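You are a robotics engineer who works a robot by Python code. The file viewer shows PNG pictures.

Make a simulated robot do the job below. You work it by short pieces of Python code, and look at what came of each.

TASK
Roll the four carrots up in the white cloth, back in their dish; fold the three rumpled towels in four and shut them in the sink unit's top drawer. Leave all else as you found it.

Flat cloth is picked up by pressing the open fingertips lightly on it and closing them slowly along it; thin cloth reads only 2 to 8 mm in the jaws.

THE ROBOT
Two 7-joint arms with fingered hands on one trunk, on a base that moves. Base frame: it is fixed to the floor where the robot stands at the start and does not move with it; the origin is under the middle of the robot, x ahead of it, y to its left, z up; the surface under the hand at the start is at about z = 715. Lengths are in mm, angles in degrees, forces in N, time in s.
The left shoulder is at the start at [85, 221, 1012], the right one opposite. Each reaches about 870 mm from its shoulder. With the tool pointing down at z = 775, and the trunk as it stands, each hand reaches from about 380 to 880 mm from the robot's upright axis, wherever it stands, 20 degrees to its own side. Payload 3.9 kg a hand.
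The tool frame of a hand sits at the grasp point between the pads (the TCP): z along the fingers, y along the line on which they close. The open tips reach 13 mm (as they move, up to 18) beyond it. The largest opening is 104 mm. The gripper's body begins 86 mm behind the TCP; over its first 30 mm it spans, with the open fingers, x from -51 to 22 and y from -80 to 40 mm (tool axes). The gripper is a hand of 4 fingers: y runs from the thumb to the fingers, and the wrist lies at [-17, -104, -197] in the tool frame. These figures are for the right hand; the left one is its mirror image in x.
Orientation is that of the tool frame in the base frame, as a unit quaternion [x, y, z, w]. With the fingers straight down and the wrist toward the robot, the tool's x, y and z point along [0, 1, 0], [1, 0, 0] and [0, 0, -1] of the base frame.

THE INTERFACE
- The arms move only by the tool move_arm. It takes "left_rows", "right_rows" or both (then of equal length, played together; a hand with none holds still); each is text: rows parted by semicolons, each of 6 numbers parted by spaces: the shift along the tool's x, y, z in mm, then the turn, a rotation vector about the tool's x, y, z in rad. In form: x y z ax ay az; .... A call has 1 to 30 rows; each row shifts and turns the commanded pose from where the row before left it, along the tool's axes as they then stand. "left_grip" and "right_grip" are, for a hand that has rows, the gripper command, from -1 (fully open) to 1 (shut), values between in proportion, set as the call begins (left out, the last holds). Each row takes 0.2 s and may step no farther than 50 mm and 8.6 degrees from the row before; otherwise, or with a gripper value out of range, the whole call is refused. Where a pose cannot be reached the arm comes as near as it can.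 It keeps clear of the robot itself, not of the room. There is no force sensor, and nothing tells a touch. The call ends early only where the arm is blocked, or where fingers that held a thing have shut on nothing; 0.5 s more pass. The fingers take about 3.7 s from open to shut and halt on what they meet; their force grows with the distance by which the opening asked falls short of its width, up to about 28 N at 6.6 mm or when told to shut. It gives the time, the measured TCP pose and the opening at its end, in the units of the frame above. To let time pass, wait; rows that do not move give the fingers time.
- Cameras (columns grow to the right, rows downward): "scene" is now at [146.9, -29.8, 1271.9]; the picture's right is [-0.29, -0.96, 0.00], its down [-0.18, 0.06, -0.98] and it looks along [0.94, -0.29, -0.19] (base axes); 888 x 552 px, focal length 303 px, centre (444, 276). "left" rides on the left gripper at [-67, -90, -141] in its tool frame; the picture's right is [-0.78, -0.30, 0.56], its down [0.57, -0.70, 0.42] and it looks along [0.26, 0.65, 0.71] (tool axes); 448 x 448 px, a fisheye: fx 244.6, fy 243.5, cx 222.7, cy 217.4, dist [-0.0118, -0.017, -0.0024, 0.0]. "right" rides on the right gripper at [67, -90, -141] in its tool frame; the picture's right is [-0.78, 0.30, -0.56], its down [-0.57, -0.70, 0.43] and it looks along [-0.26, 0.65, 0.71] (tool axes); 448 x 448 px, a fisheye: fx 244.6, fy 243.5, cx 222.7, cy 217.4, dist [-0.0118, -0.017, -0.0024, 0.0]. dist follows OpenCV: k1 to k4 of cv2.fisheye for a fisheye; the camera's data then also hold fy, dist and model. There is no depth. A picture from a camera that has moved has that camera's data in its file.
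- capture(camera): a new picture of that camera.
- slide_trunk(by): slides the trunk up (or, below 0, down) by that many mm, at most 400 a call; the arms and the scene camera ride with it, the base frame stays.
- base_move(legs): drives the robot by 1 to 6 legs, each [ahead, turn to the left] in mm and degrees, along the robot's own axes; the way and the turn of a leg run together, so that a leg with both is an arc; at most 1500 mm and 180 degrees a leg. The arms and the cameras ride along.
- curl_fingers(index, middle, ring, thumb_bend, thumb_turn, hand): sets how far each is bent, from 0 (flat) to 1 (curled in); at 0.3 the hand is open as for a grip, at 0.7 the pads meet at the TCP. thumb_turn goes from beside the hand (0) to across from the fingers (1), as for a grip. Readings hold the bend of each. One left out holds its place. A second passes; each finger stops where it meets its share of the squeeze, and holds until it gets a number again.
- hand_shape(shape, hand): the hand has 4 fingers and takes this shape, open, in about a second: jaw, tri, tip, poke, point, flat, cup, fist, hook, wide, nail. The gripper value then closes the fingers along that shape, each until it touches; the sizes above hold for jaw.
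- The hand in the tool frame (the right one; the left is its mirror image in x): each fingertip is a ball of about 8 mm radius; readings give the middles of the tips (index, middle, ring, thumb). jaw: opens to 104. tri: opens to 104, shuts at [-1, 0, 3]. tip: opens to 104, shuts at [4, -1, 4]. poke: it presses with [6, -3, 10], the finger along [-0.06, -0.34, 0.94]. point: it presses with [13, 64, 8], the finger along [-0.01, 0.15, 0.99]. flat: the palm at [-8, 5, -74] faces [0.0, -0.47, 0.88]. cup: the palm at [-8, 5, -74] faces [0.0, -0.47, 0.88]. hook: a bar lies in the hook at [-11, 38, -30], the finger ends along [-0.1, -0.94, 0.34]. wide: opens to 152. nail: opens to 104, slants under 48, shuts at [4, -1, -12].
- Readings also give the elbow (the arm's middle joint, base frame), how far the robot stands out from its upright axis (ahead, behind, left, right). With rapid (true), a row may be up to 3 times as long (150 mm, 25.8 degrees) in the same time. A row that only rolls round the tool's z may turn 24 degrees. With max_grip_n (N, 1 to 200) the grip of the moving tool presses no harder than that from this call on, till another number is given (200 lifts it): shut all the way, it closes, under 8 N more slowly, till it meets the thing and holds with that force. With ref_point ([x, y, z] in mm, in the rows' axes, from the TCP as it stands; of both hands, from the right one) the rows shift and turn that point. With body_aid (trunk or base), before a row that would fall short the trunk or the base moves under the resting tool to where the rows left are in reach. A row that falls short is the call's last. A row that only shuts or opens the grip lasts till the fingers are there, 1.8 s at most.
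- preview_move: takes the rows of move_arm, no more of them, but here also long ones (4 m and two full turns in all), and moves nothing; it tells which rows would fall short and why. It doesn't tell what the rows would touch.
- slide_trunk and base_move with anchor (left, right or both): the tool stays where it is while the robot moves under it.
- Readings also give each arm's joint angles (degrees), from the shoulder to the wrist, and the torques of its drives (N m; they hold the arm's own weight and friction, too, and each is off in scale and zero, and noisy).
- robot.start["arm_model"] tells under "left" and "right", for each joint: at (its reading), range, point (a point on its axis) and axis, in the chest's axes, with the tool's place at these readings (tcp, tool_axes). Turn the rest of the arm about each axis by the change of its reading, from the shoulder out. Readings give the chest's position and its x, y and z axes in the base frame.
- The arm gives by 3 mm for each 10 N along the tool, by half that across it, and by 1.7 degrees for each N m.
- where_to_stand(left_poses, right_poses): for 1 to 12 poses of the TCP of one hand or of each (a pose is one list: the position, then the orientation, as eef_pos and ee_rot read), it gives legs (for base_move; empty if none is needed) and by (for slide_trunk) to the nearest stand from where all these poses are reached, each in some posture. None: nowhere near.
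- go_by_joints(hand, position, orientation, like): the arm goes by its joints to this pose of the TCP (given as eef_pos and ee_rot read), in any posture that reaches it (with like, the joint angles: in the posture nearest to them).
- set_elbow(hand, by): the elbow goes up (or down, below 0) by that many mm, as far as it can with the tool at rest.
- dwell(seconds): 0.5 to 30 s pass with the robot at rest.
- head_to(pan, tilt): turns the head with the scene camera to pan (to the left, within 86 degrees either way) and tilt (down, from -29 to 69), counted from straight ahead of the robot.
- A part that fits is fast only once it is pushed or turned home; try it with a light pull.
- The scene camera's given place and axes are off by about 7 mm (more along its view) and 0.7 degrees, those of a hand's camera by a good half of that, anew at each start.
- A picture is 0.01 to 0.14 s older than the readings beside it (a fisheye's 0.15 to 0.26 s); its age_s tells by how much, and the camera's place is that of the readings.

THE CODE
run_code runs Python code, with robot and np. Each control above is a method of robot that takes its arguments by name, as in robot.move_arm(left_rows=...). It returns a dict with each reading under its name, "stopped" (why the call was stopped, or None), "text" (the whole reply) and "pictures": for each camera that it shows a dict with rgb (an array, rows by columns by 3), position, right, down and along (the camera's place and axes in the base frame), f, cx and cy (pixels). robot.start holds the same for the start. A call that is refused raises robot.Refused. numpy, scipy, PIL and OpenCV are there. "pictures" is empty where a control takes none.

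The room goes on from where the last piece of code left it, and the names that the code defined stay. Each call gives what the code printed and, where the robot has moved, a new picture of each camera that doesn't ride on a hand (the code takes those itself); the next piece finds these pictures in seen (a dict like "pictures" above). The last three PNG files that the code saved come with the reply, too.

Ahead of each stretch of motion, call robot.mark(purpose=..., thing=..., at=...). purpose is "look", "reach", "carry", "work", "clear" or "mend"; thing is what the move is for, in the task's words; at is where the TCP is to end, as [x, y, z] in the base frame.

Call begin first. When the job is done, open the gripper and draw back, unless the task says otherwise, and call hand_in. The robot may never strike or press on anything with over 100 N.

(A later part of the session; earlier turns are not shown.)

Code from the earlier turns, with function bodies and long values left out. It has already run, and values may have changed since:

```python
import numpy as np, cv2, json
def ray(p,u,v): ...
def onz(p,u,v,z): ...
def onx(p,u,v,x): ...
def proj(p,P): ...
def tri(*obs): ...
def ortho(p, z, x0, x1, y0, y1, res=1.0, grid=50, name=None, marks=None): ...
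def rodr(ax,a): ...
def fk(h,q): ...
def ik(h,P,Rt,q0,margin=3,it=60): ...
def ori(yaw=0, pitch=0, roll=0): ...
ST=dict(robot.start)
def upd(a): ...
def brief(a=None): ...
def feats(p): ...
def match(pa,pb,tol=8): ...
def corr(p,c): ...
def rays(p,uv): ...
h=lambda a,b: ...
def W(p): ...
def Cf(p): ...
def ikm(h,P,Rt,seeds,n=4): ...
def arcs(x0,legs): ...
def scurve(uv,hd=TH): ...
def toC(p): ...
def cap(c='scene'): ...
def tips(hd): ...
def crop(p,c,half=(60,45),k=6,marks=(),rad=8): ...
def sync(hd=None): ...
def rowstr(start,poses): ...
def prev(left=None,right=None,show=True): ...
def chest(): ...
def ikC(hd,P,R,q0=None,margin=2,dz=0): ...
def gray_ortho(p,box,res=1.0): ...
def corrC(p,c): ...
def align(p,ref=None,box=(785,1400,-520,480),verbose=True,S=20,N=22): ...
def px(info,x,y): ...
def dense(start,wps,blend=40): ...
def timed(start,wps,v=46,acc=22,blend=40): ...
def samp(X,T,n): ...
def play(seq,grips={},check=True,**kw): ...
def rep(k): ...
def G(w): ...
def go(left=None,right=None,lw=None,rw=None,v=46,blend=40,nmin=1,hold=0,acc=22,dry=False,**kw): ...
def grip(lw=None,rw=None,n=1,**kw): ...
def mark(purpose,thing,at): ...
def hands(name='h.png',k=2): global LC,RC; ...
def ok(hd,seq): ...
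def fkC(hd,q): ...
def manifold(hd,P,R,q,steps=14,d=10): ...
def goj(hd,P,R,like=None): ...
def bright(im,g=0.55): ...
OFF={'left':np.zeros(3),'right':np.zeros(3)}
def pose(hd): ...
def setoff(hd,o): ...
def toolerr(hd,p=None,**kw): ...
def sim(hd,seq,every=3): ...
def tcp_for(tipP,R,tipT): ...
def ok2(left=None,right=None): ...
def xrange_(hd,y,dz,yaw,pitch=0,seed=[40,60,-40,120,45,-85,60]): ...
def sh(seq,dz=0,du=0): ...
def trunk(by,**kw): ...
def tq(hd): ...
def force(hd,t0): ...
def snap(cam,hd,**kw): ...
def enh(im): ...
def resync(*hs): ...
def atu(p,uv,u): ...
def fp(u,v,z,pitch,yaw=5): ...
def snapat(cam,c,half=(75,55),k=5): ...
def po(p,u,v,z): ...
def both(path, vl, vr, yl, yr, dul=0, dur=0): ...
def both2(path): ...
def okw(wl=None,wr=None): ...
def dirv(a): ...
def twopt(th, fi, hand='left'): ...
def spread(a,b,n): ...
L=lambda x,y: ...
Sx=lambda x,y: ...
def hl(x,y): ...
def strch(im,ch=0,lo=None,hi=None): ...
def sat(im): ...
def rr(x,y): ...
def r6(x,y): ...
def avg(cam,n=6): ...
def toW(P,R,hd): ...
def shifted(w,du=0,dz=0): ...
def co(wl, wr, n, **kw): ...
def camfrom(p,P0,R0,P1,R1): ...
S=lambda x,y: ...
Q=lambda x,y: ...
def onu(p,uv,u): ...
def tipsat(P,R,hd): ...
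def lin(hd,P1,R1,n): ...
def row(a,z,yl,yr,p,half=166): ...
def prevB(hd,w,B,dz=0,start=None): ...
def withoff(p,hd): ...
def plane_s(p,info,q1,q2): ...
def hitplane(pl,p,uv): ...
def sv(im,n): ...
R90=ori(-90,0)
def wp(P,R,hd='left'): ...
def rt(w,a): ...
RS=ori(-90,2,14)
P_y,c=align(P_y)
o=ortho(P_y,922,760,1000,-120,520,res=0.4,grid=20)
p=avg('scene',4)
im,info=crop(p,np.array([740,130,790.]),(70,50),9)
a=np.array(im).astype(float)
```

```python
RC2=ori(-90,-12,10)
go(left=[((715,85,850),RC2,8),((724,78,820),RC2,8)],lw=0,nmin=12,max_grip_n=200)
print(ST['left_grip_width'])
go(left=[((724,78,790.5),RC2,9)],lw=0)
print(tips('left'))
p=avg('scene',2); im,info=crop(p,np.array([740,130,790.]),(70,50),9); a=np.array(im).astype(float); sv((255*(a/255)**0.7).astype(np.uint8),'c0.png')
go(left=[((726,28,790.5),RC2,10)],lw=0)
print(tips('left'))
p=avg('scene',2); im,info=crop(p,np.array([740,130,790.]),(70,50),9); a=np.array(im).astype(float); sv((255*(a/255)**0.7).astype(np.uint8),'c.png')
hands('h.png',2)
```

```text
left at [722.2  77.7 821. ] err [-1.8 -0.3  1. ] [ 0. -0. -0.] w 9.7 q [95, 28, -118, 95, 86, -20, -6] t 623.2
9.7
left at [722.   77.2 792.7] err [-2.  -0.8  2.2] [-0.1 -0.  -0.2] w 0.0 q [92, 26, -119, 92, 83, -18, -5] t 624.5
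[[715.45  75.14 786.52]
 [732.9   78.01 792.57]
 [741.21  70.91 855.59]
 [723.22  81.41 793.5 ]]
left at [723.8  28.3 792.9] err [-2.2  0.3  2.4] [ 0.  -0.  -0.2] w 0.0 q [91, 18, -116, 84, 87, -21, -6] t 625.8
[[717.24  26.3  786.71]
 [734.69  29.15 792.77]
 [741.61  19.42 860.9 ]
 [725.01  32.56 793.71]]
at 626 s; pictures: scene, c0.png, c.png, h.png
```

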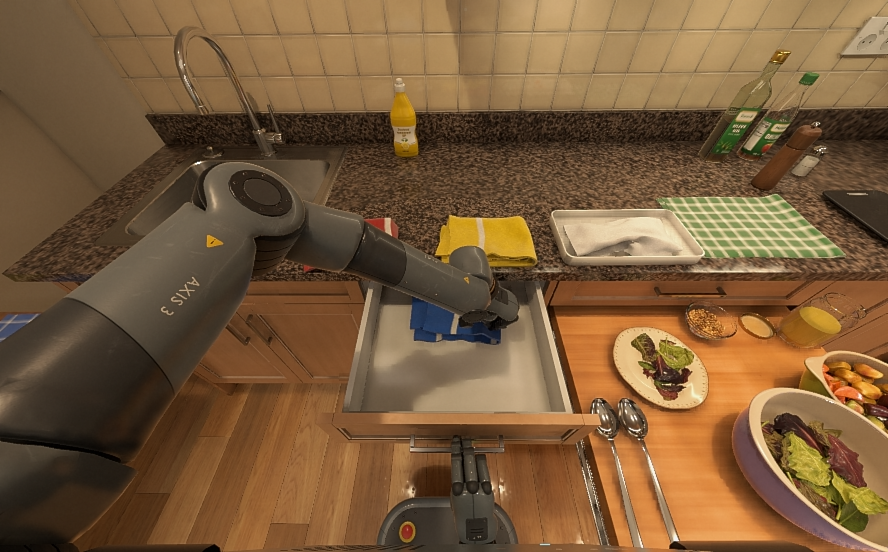

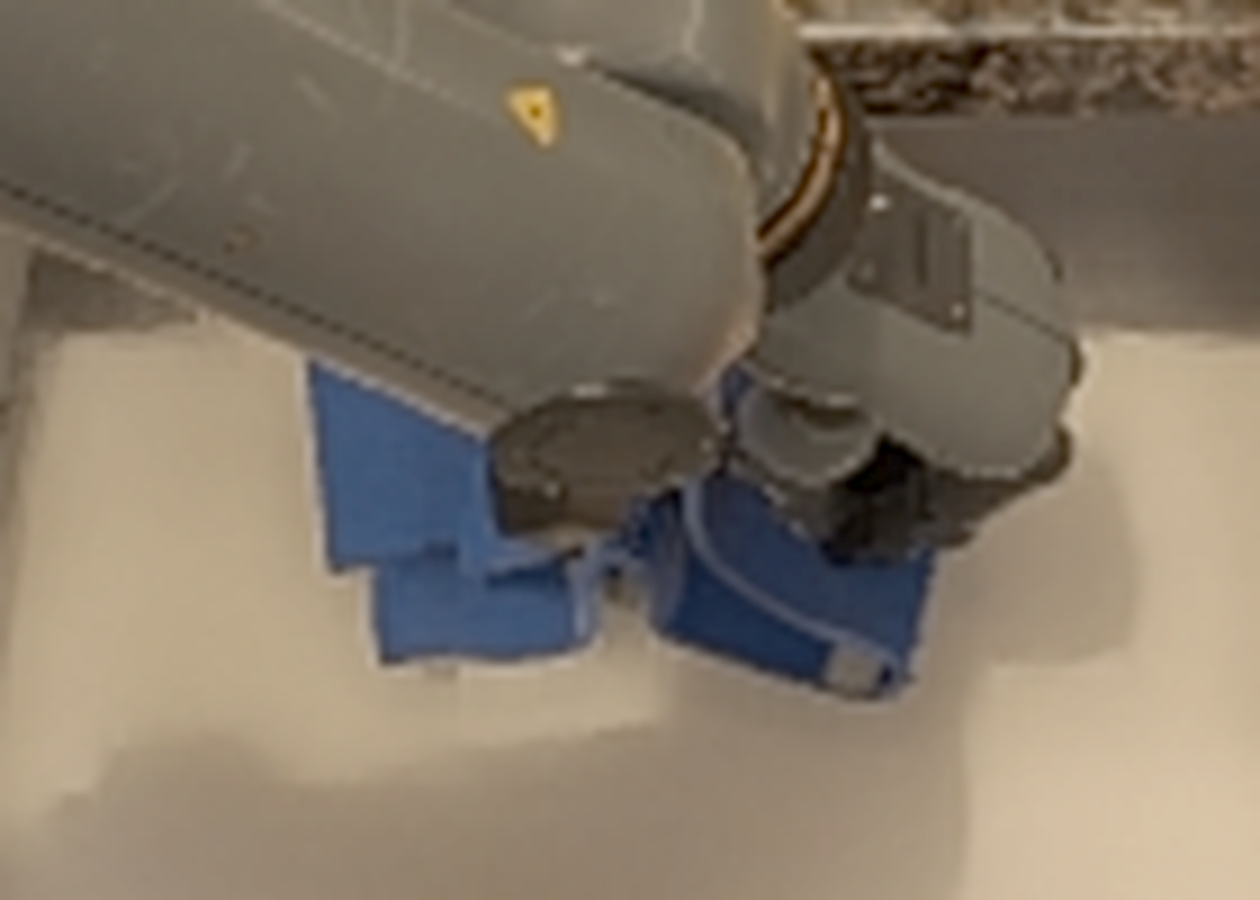

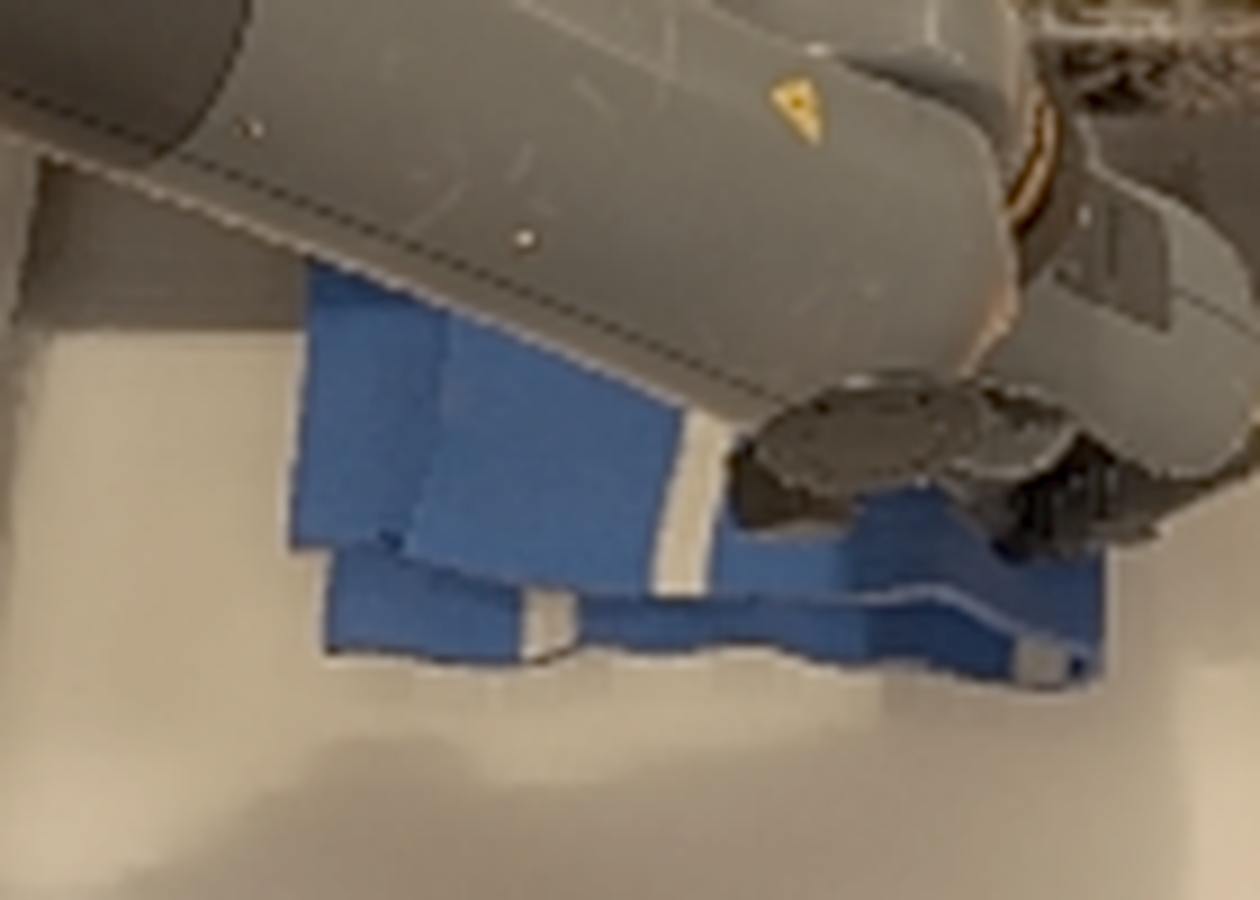

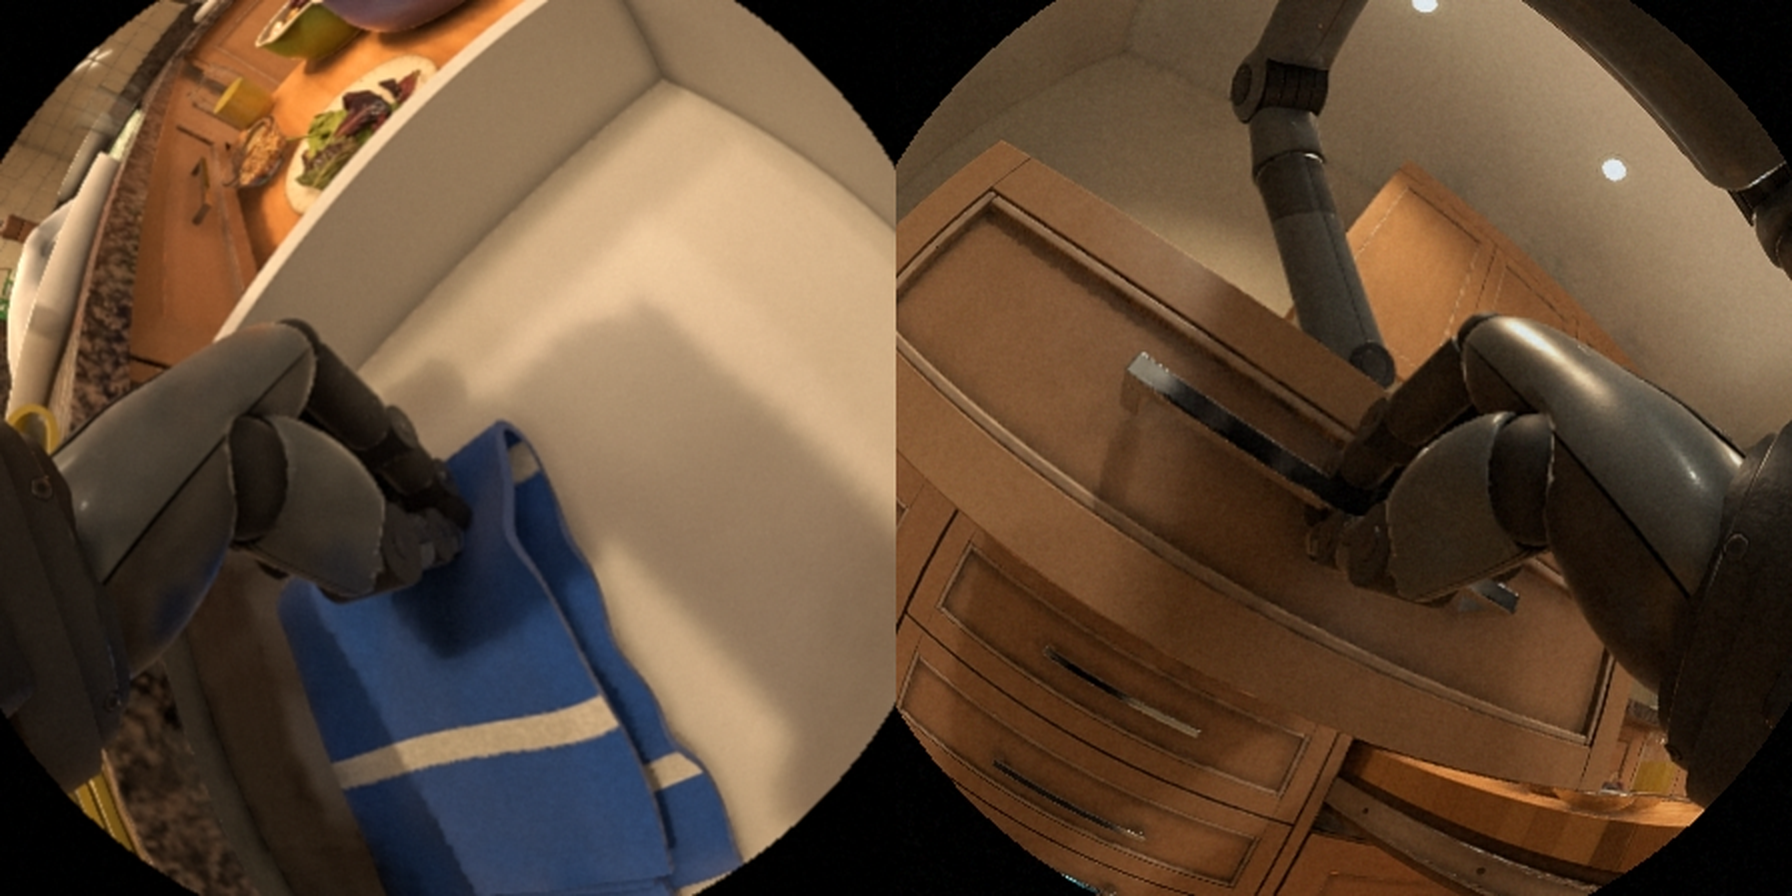

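```python
mark('reach','yellow towel',(880,-57,925))
go(left=[((724,30,815),RC2,15),((712,45,860),ori(-88,-10,7),25)],lw=0)
p=avg('scene',3); im,info=crop(p,np.array([740,130,790.]),(70,50),9); a=np.array(im).astype(float); sv((255*(a/255)**0.7).astype(np.uint8),'c.png')
go(left=[((712,90,950),ori(-78,-10,2),35),((770,165,1005),ori(-69,-10,0),35)],lw=44)
p=avg('scene',3); p,c=align(p)
o=ortho(p,775,500,900,-100,330,res=0.4,grid=20); a=np.array(o).astype(float); sv((255*(a/255)**0.7).astype(np.uint8),'o.png')
```

```text
left at [709.9  45.  861.7] err [-2.1 -0.   1.7] [-0.  -0.2  0.1] w 0.0 q [98, 28, -113, 97, 91, -23, -4] t 627.2
left at [ 767.3  164.6 1006.2] err [-2.7 -0.4  1.2] [-0.2 -0.2 -0.2] w 44.2 q [104, 53, -102, 101, 114, -42, -11] t 629.9
n 248 med 0.04 c [-0.01 -0.02 -0.01 -1.02  0.09 -0.44]
at 630 s; pictures: scene, c.png, o.png
```

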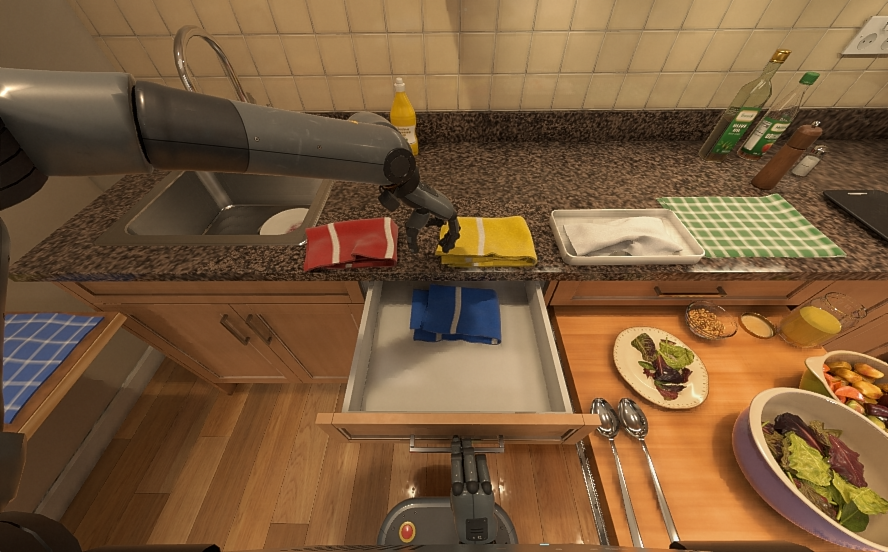

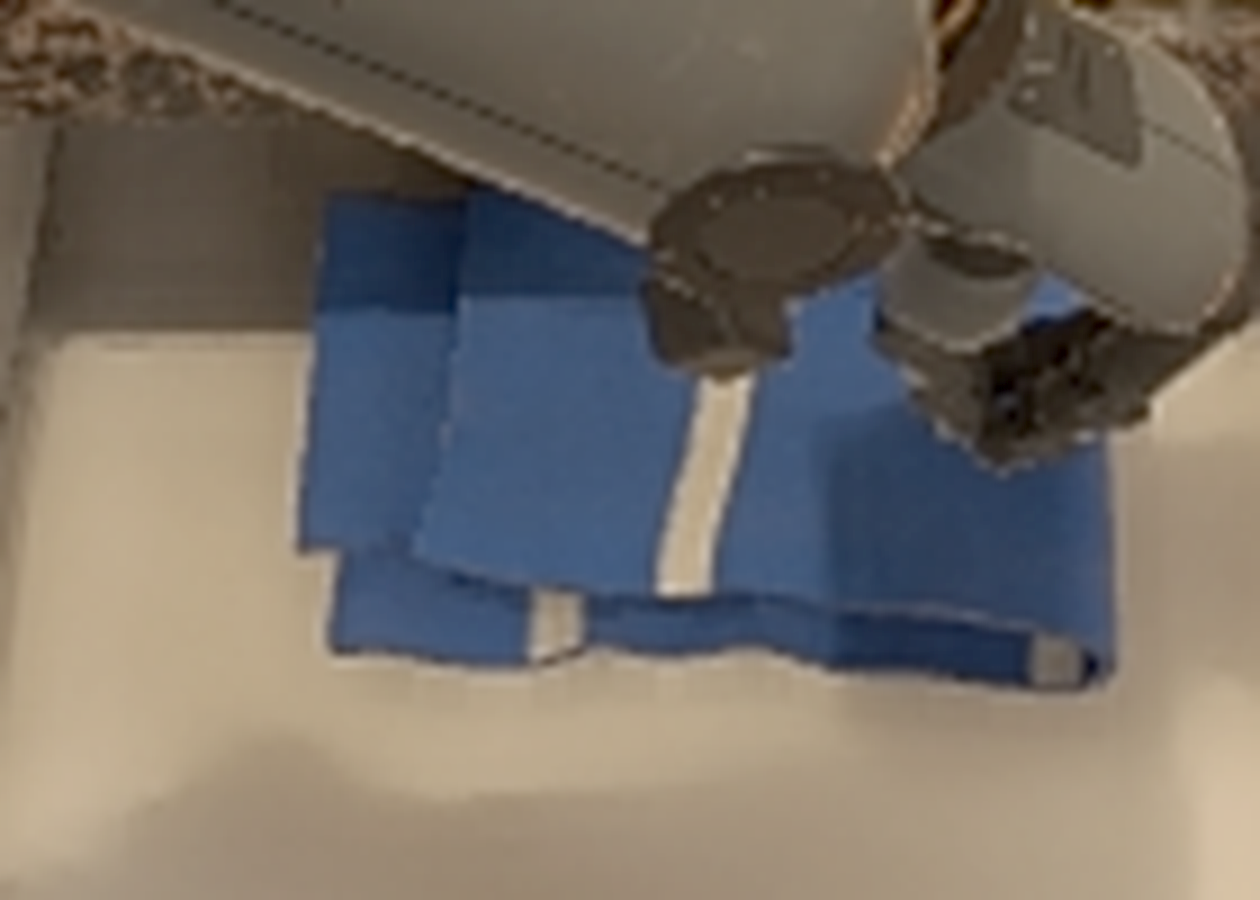

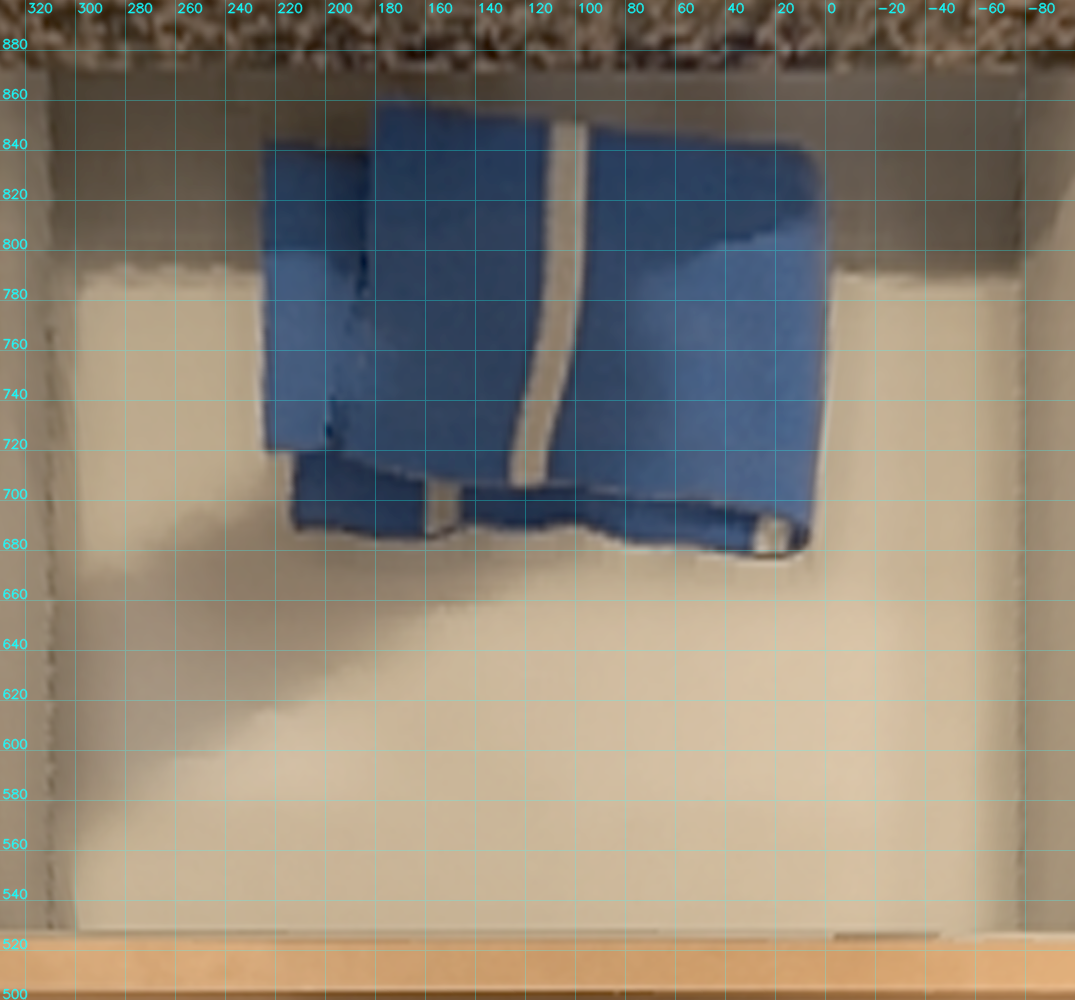

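```python
r_=upd(robot.base_move(legs=[[0,-21]],anchor='right')); print(r_['stopped'], ST['robot x, y, heading'], ST['right_joint angles'], ST['right_joint torques'], ST['right_elbow'])
sync(); print(pose('left'),pose('right'))
p=avg('scene',4); p,c=align(p)
o=ortho(p,922,760,1000,-160,220,res=0.35,grid=20); sv(o,'o2.png')
hands('h.png',2)
print(okw(wl=[((860,-50,990),ori(-90,-12)),((880,-57,965),ori(-90,-13)),((880,-57,922),ori(-90,-13)),((875,20,1040),R90),((860,80,1130),R90)]))
```

```text
None [215.2, 114.3, -25.8] [4.9, 21.4, -92.1, 69.6, -118.9, -91.8, 137.2] [2.05, -1.08, 0.17, 4.17, 0.05, 0.16, 0.12] [168.0, -199.2, 944.8]
(array([ 741.96,  -43.75, 1006.8 ]), array([[ 1.  , -0.  ,  0.  ],
       [-0.  , -0.99,  0.17],
       [ 0.  , -0.17, -0.99]])) (array([468.98, 109.47, 798.7 ]), array([[-0.05,  0.19,  0.98],
       [ 1.  ,  0.  ,  0.05],
       [ 0.01,  0.98, -0.19]]))
n 243 med 0.04 c [ 0.04  0.01  0.01 -1.51 -0.57  0.45]
OK
at 634 s; pictures: scene, o2.png, h.png
```

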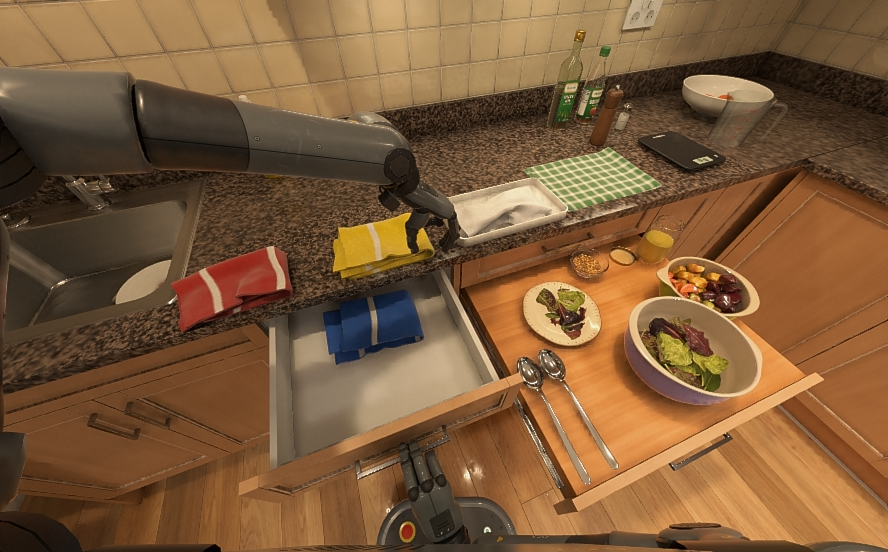

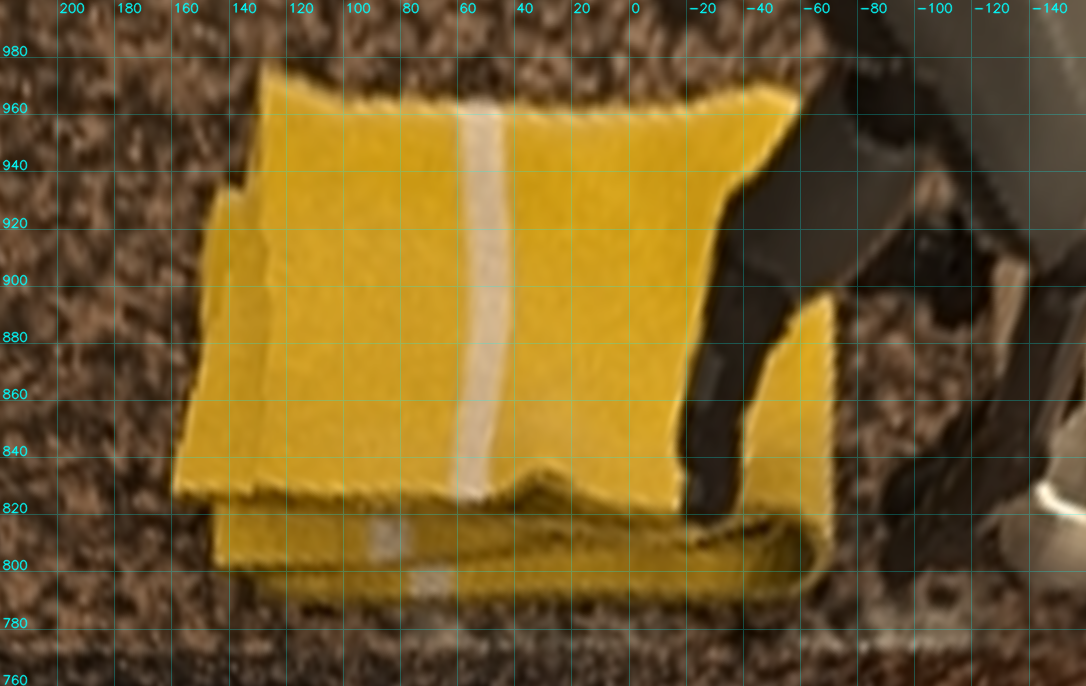

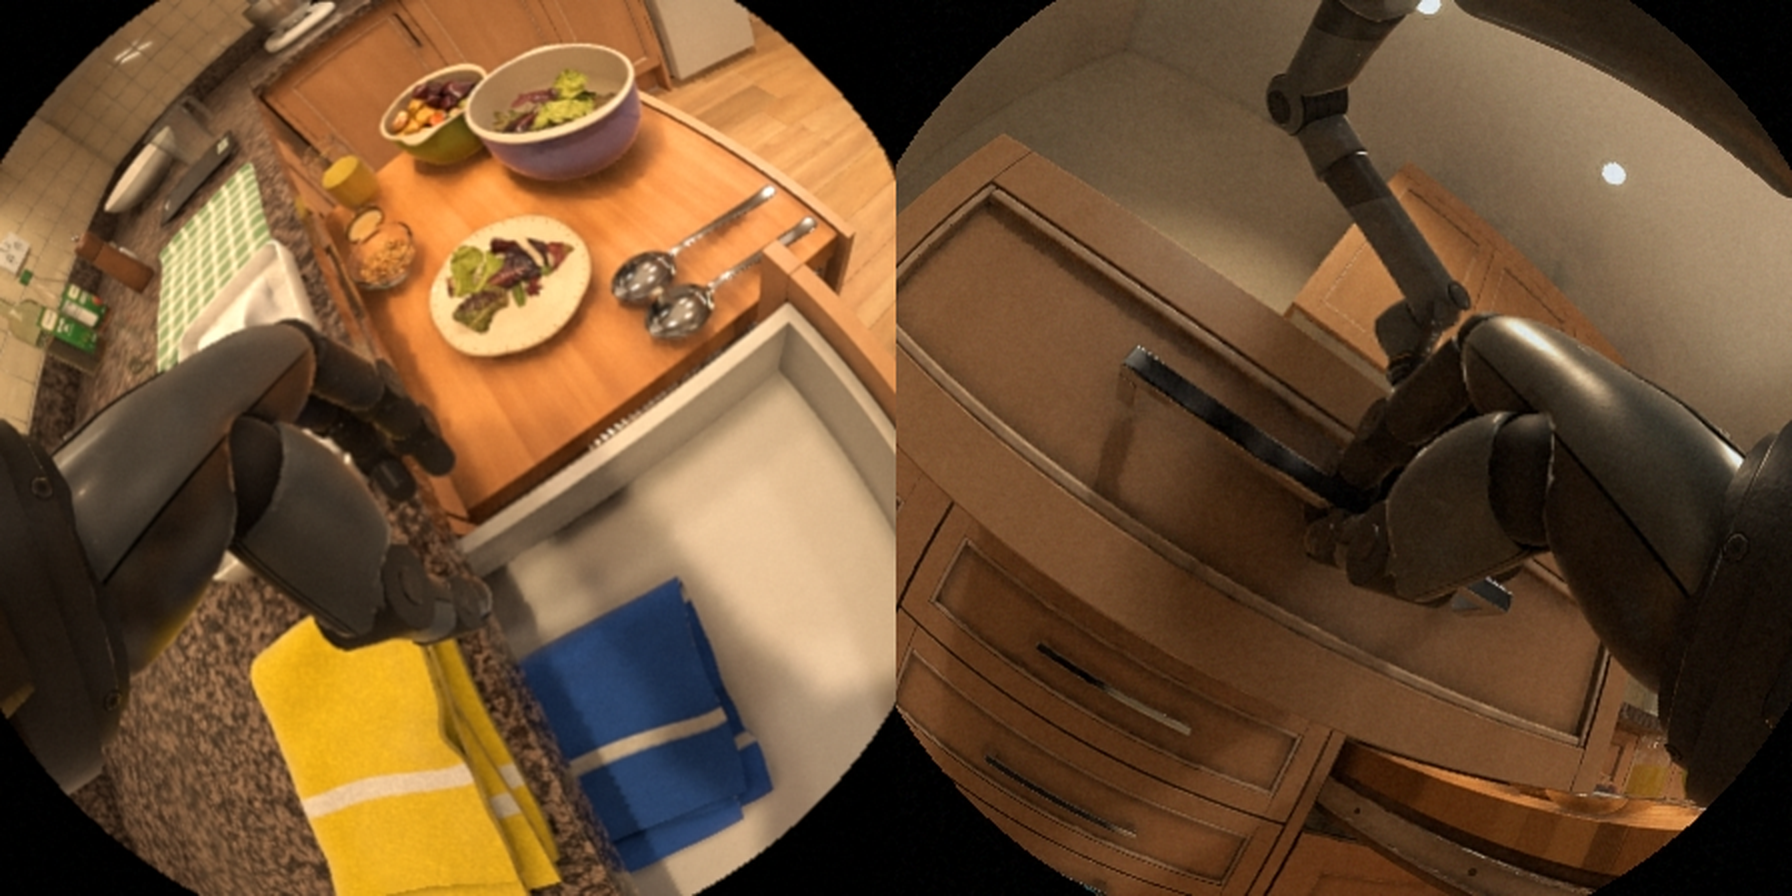

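```python
RY=ori(-90,-13)
go(left=[((860,-56,995),ori(-90,-12),35),((878,-58,962),RY,18)],lw=39)
T=tips('left'); print(T)
d,lp=toolerr('left',avg('left',3),box=(785,1400,-500,900))
p=avg('scene',4); p,c=align(p); im,info=crop(p,np.array([878,-60,945.]),(50,38),13,marks=[T[0],T[1],T[3]]); sv(im,'c.png')
hands('h.png',2)
```

```text
left at [878.8 -57.4 961.4] err [ 0.8  0.6 -0.6] [-0.   0.2  0.1] w 39.3 q [90, 29, -90, 48, 119, -60, -39] t 636.0
[[ 869.51  -83.64  951.89]
 [ 889.61  -82.77  951.31]
 [ 908.55  -63.5  1015.11]
 [ 878.56  -30.12  964.61]]
n 80 med 0.06 c [-0.3   1.42 -0.36 -6.12  2.77 -6.81]
left camera says TCP shift [-10.4   1.5  -8.1] OFF [-7.5 -4.  -3.8]
n 189 med 0.04 c [ 0.03 -0.   -0.01 -1.16 -0.26  0.08]
at 636 s; pictures: scene, c.png, h.png
```

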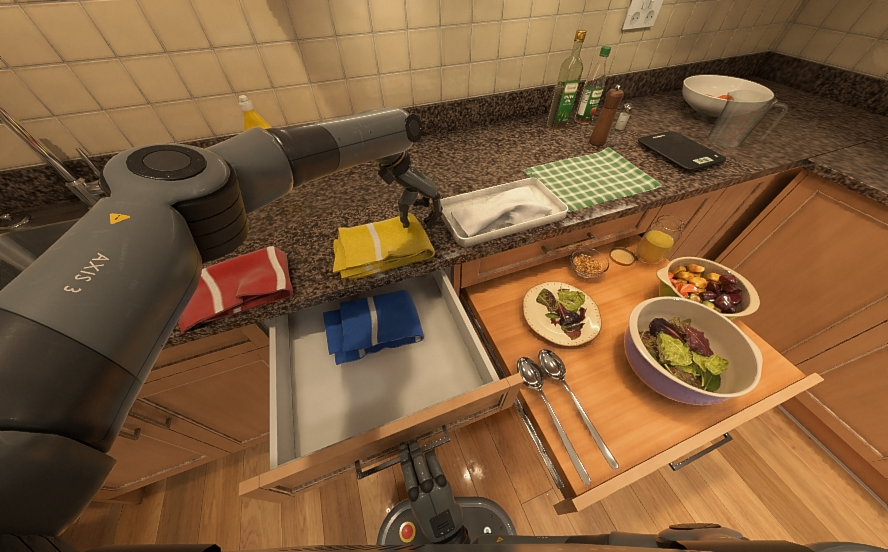

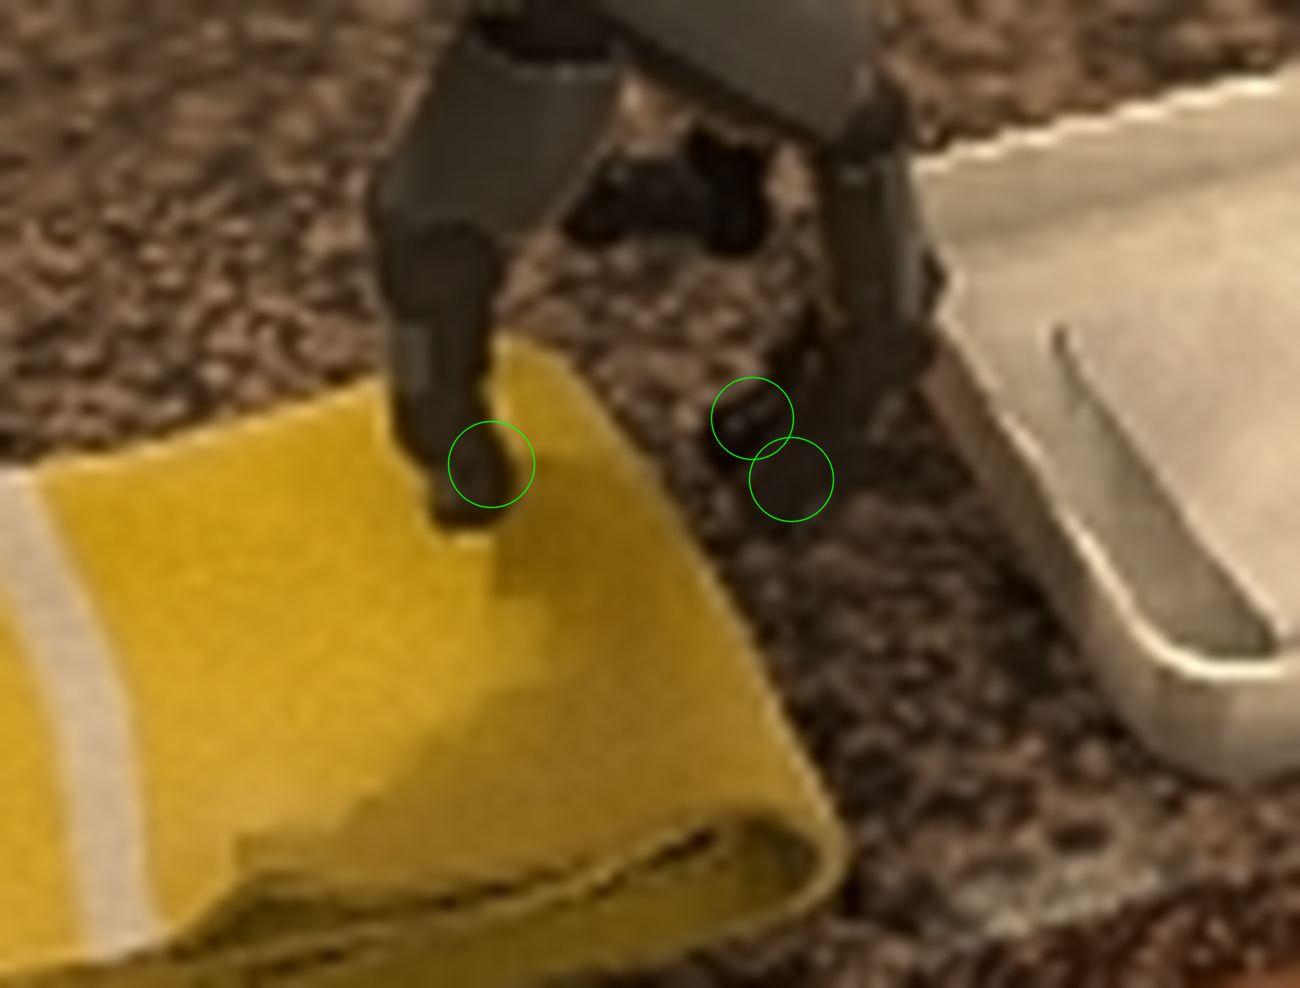

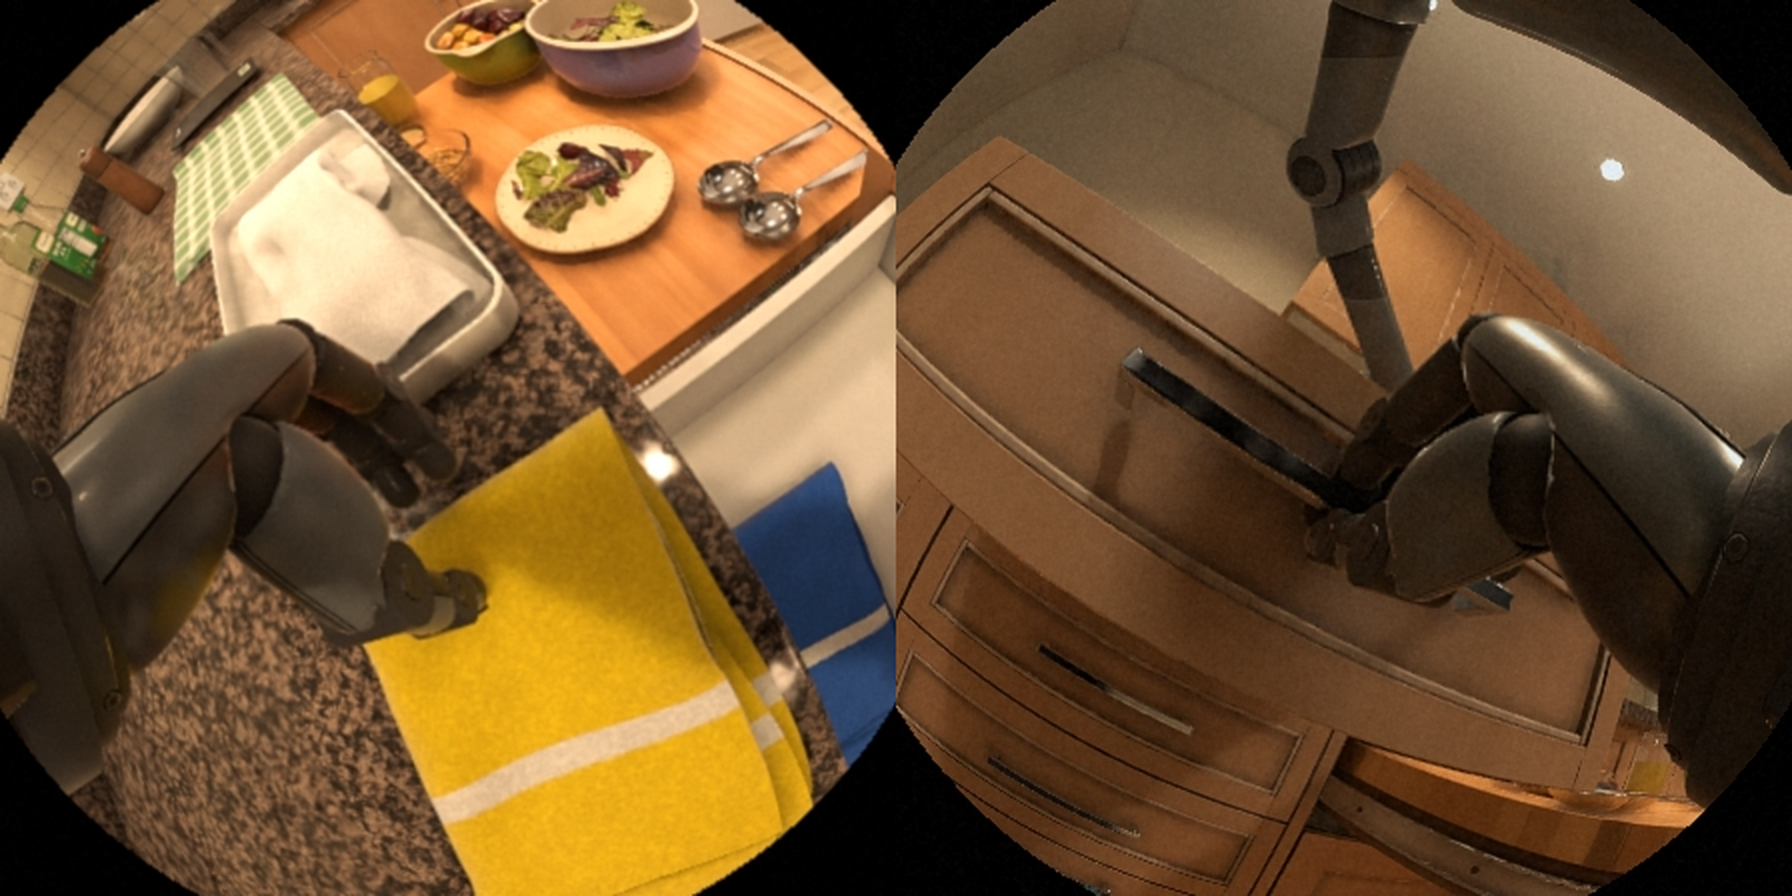

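```python
OFF0=OFF['left'].copy()
setoff('left',(-10,1,-7.5))
go(left=[((877,-59,945),RY,10),((877,-59,925),RY,7)],blend=8)
T=tips('left'); print(T)
p=avg('scene',4); p,c=align(p); im,info=crop(p,np.array([878,-60,935.]),(50,38),13,marks=[T[0],T[1],T[3]]); sv(im,'c.png')
hands('h.png',2)
```

```text
left at [876.8 -59.4 927. ] err [-0.2 -0.4  2. ] [-0.1  0.   0.1] w 39.8 q [88, 24, -91, 42, 120, -59, -43] t 637.0
[[867.5  -85.65 917.52]
 [887.6  -84.78 916.98]
 [906.41 -65.38 980.79]
 [876.73 -30.65 931.  ]]
n 172 med 0.04 c [ 0.02 -0.   -0.02 -1.    0.03  0.02]
at 637 s; pictures: scene, c.png, h.png
```

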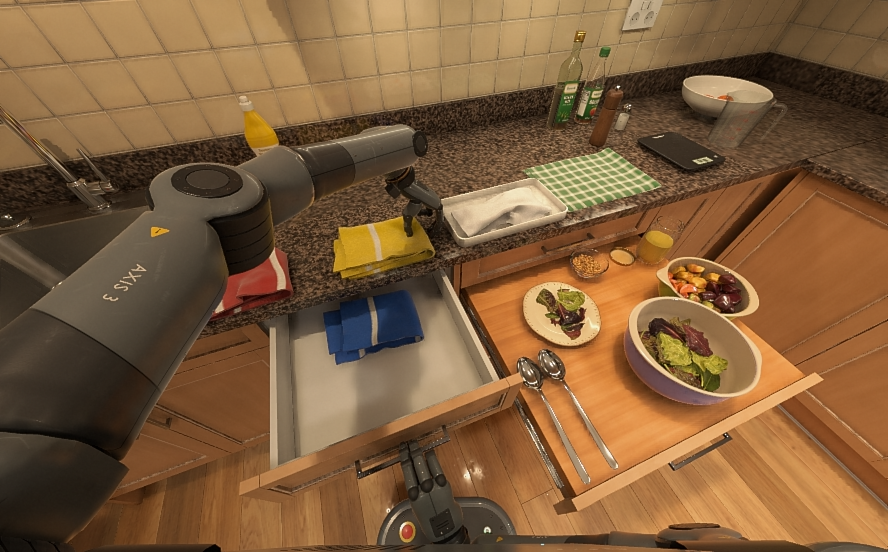

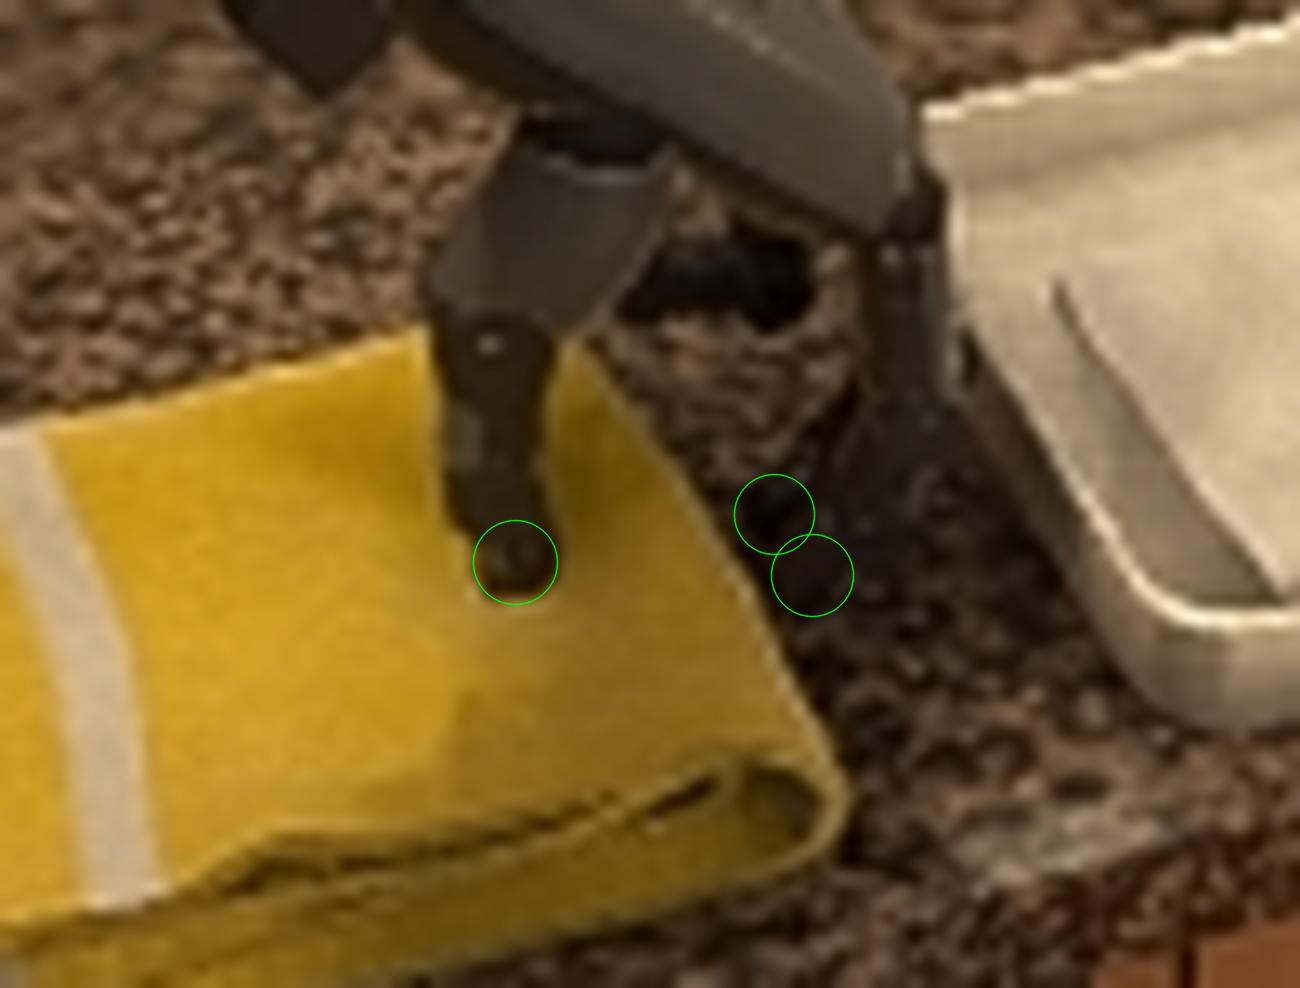

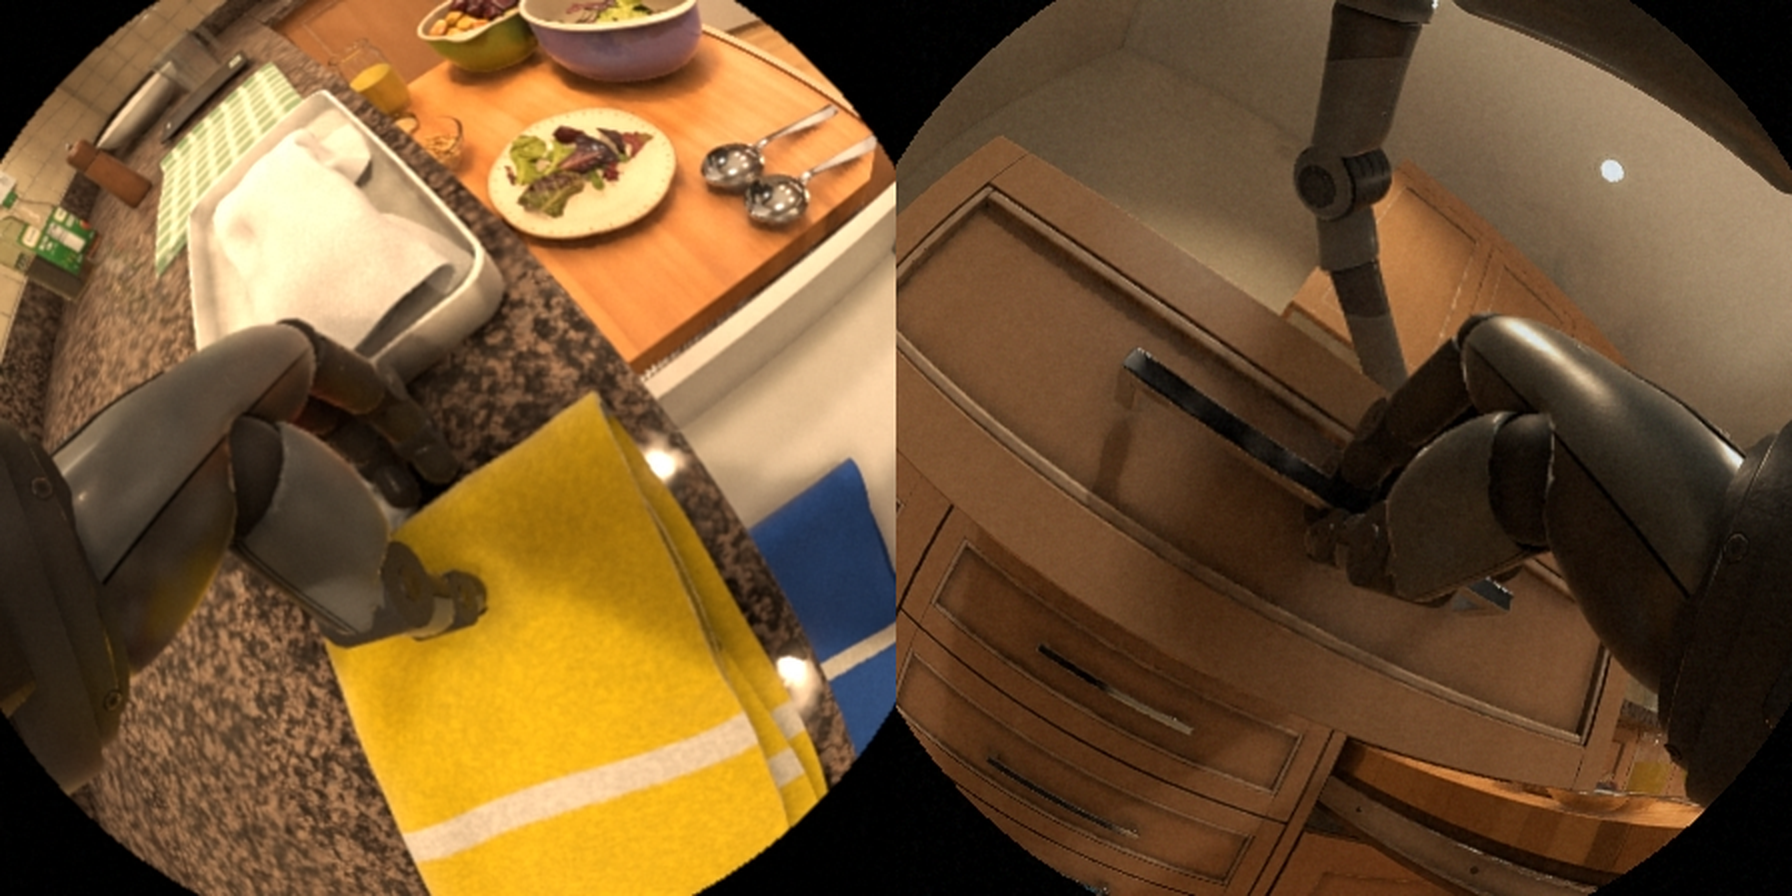

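```python
go(left=[((877,-53,925.5),RY)],lw=0,nmin=8,hold=7,max_grip_n=7)
print(tips('left'),ST['left_bend'])
hands('h0.png',2)
mark('carry','yellow towel',(597,30,816))
go(left=[((877,-44,945),RY,10),((876,-5,1005),ori(-90,-8),22)],lw=0,max_grip_n=200)
T=tips('left'); print(T, ST['left_bend'])
hands('h.png',2)
p=avg('scene',2); im,info=crop(p,np.array([878,30,960.]),(80,60),8); sv(im,'c.png')
```

```text
left at [877.2 -54.3 927.5] err [ 0.2 -1.3  2. ] [ 0.  -0.1  0.1] w 0.1 q [88, 26, -92, 44, 120, -58, -42] t 642.1
[[870.99 -53.44 924.52]
 [887.99 -54.57 923.76]
 [907.02 -64.38 991.71]
 [878.16 -32.25 928.39]] [0.71, 0.72, 1.0, 0.61, 1.0]
left at [ 876.3   -4.7 1004.3] err [ 0.3  0.3 -0.7] [0.1 0.3 0.1] w 0.0 q [92, 45, -91, 66, 124, -57, -39] t 643.8
[[ 869.41   -5.07 1001.35]
 [ 887.31   -4.55 1000.73]
 [ 906.34   -9.68 1068.49]
 [ 876.89   14.23 1004.17]] [0.71, 0.72, 1.0, 0.63, 1.0]
at 644 s; pictures: scene, h0.png, h.png, c.png
```

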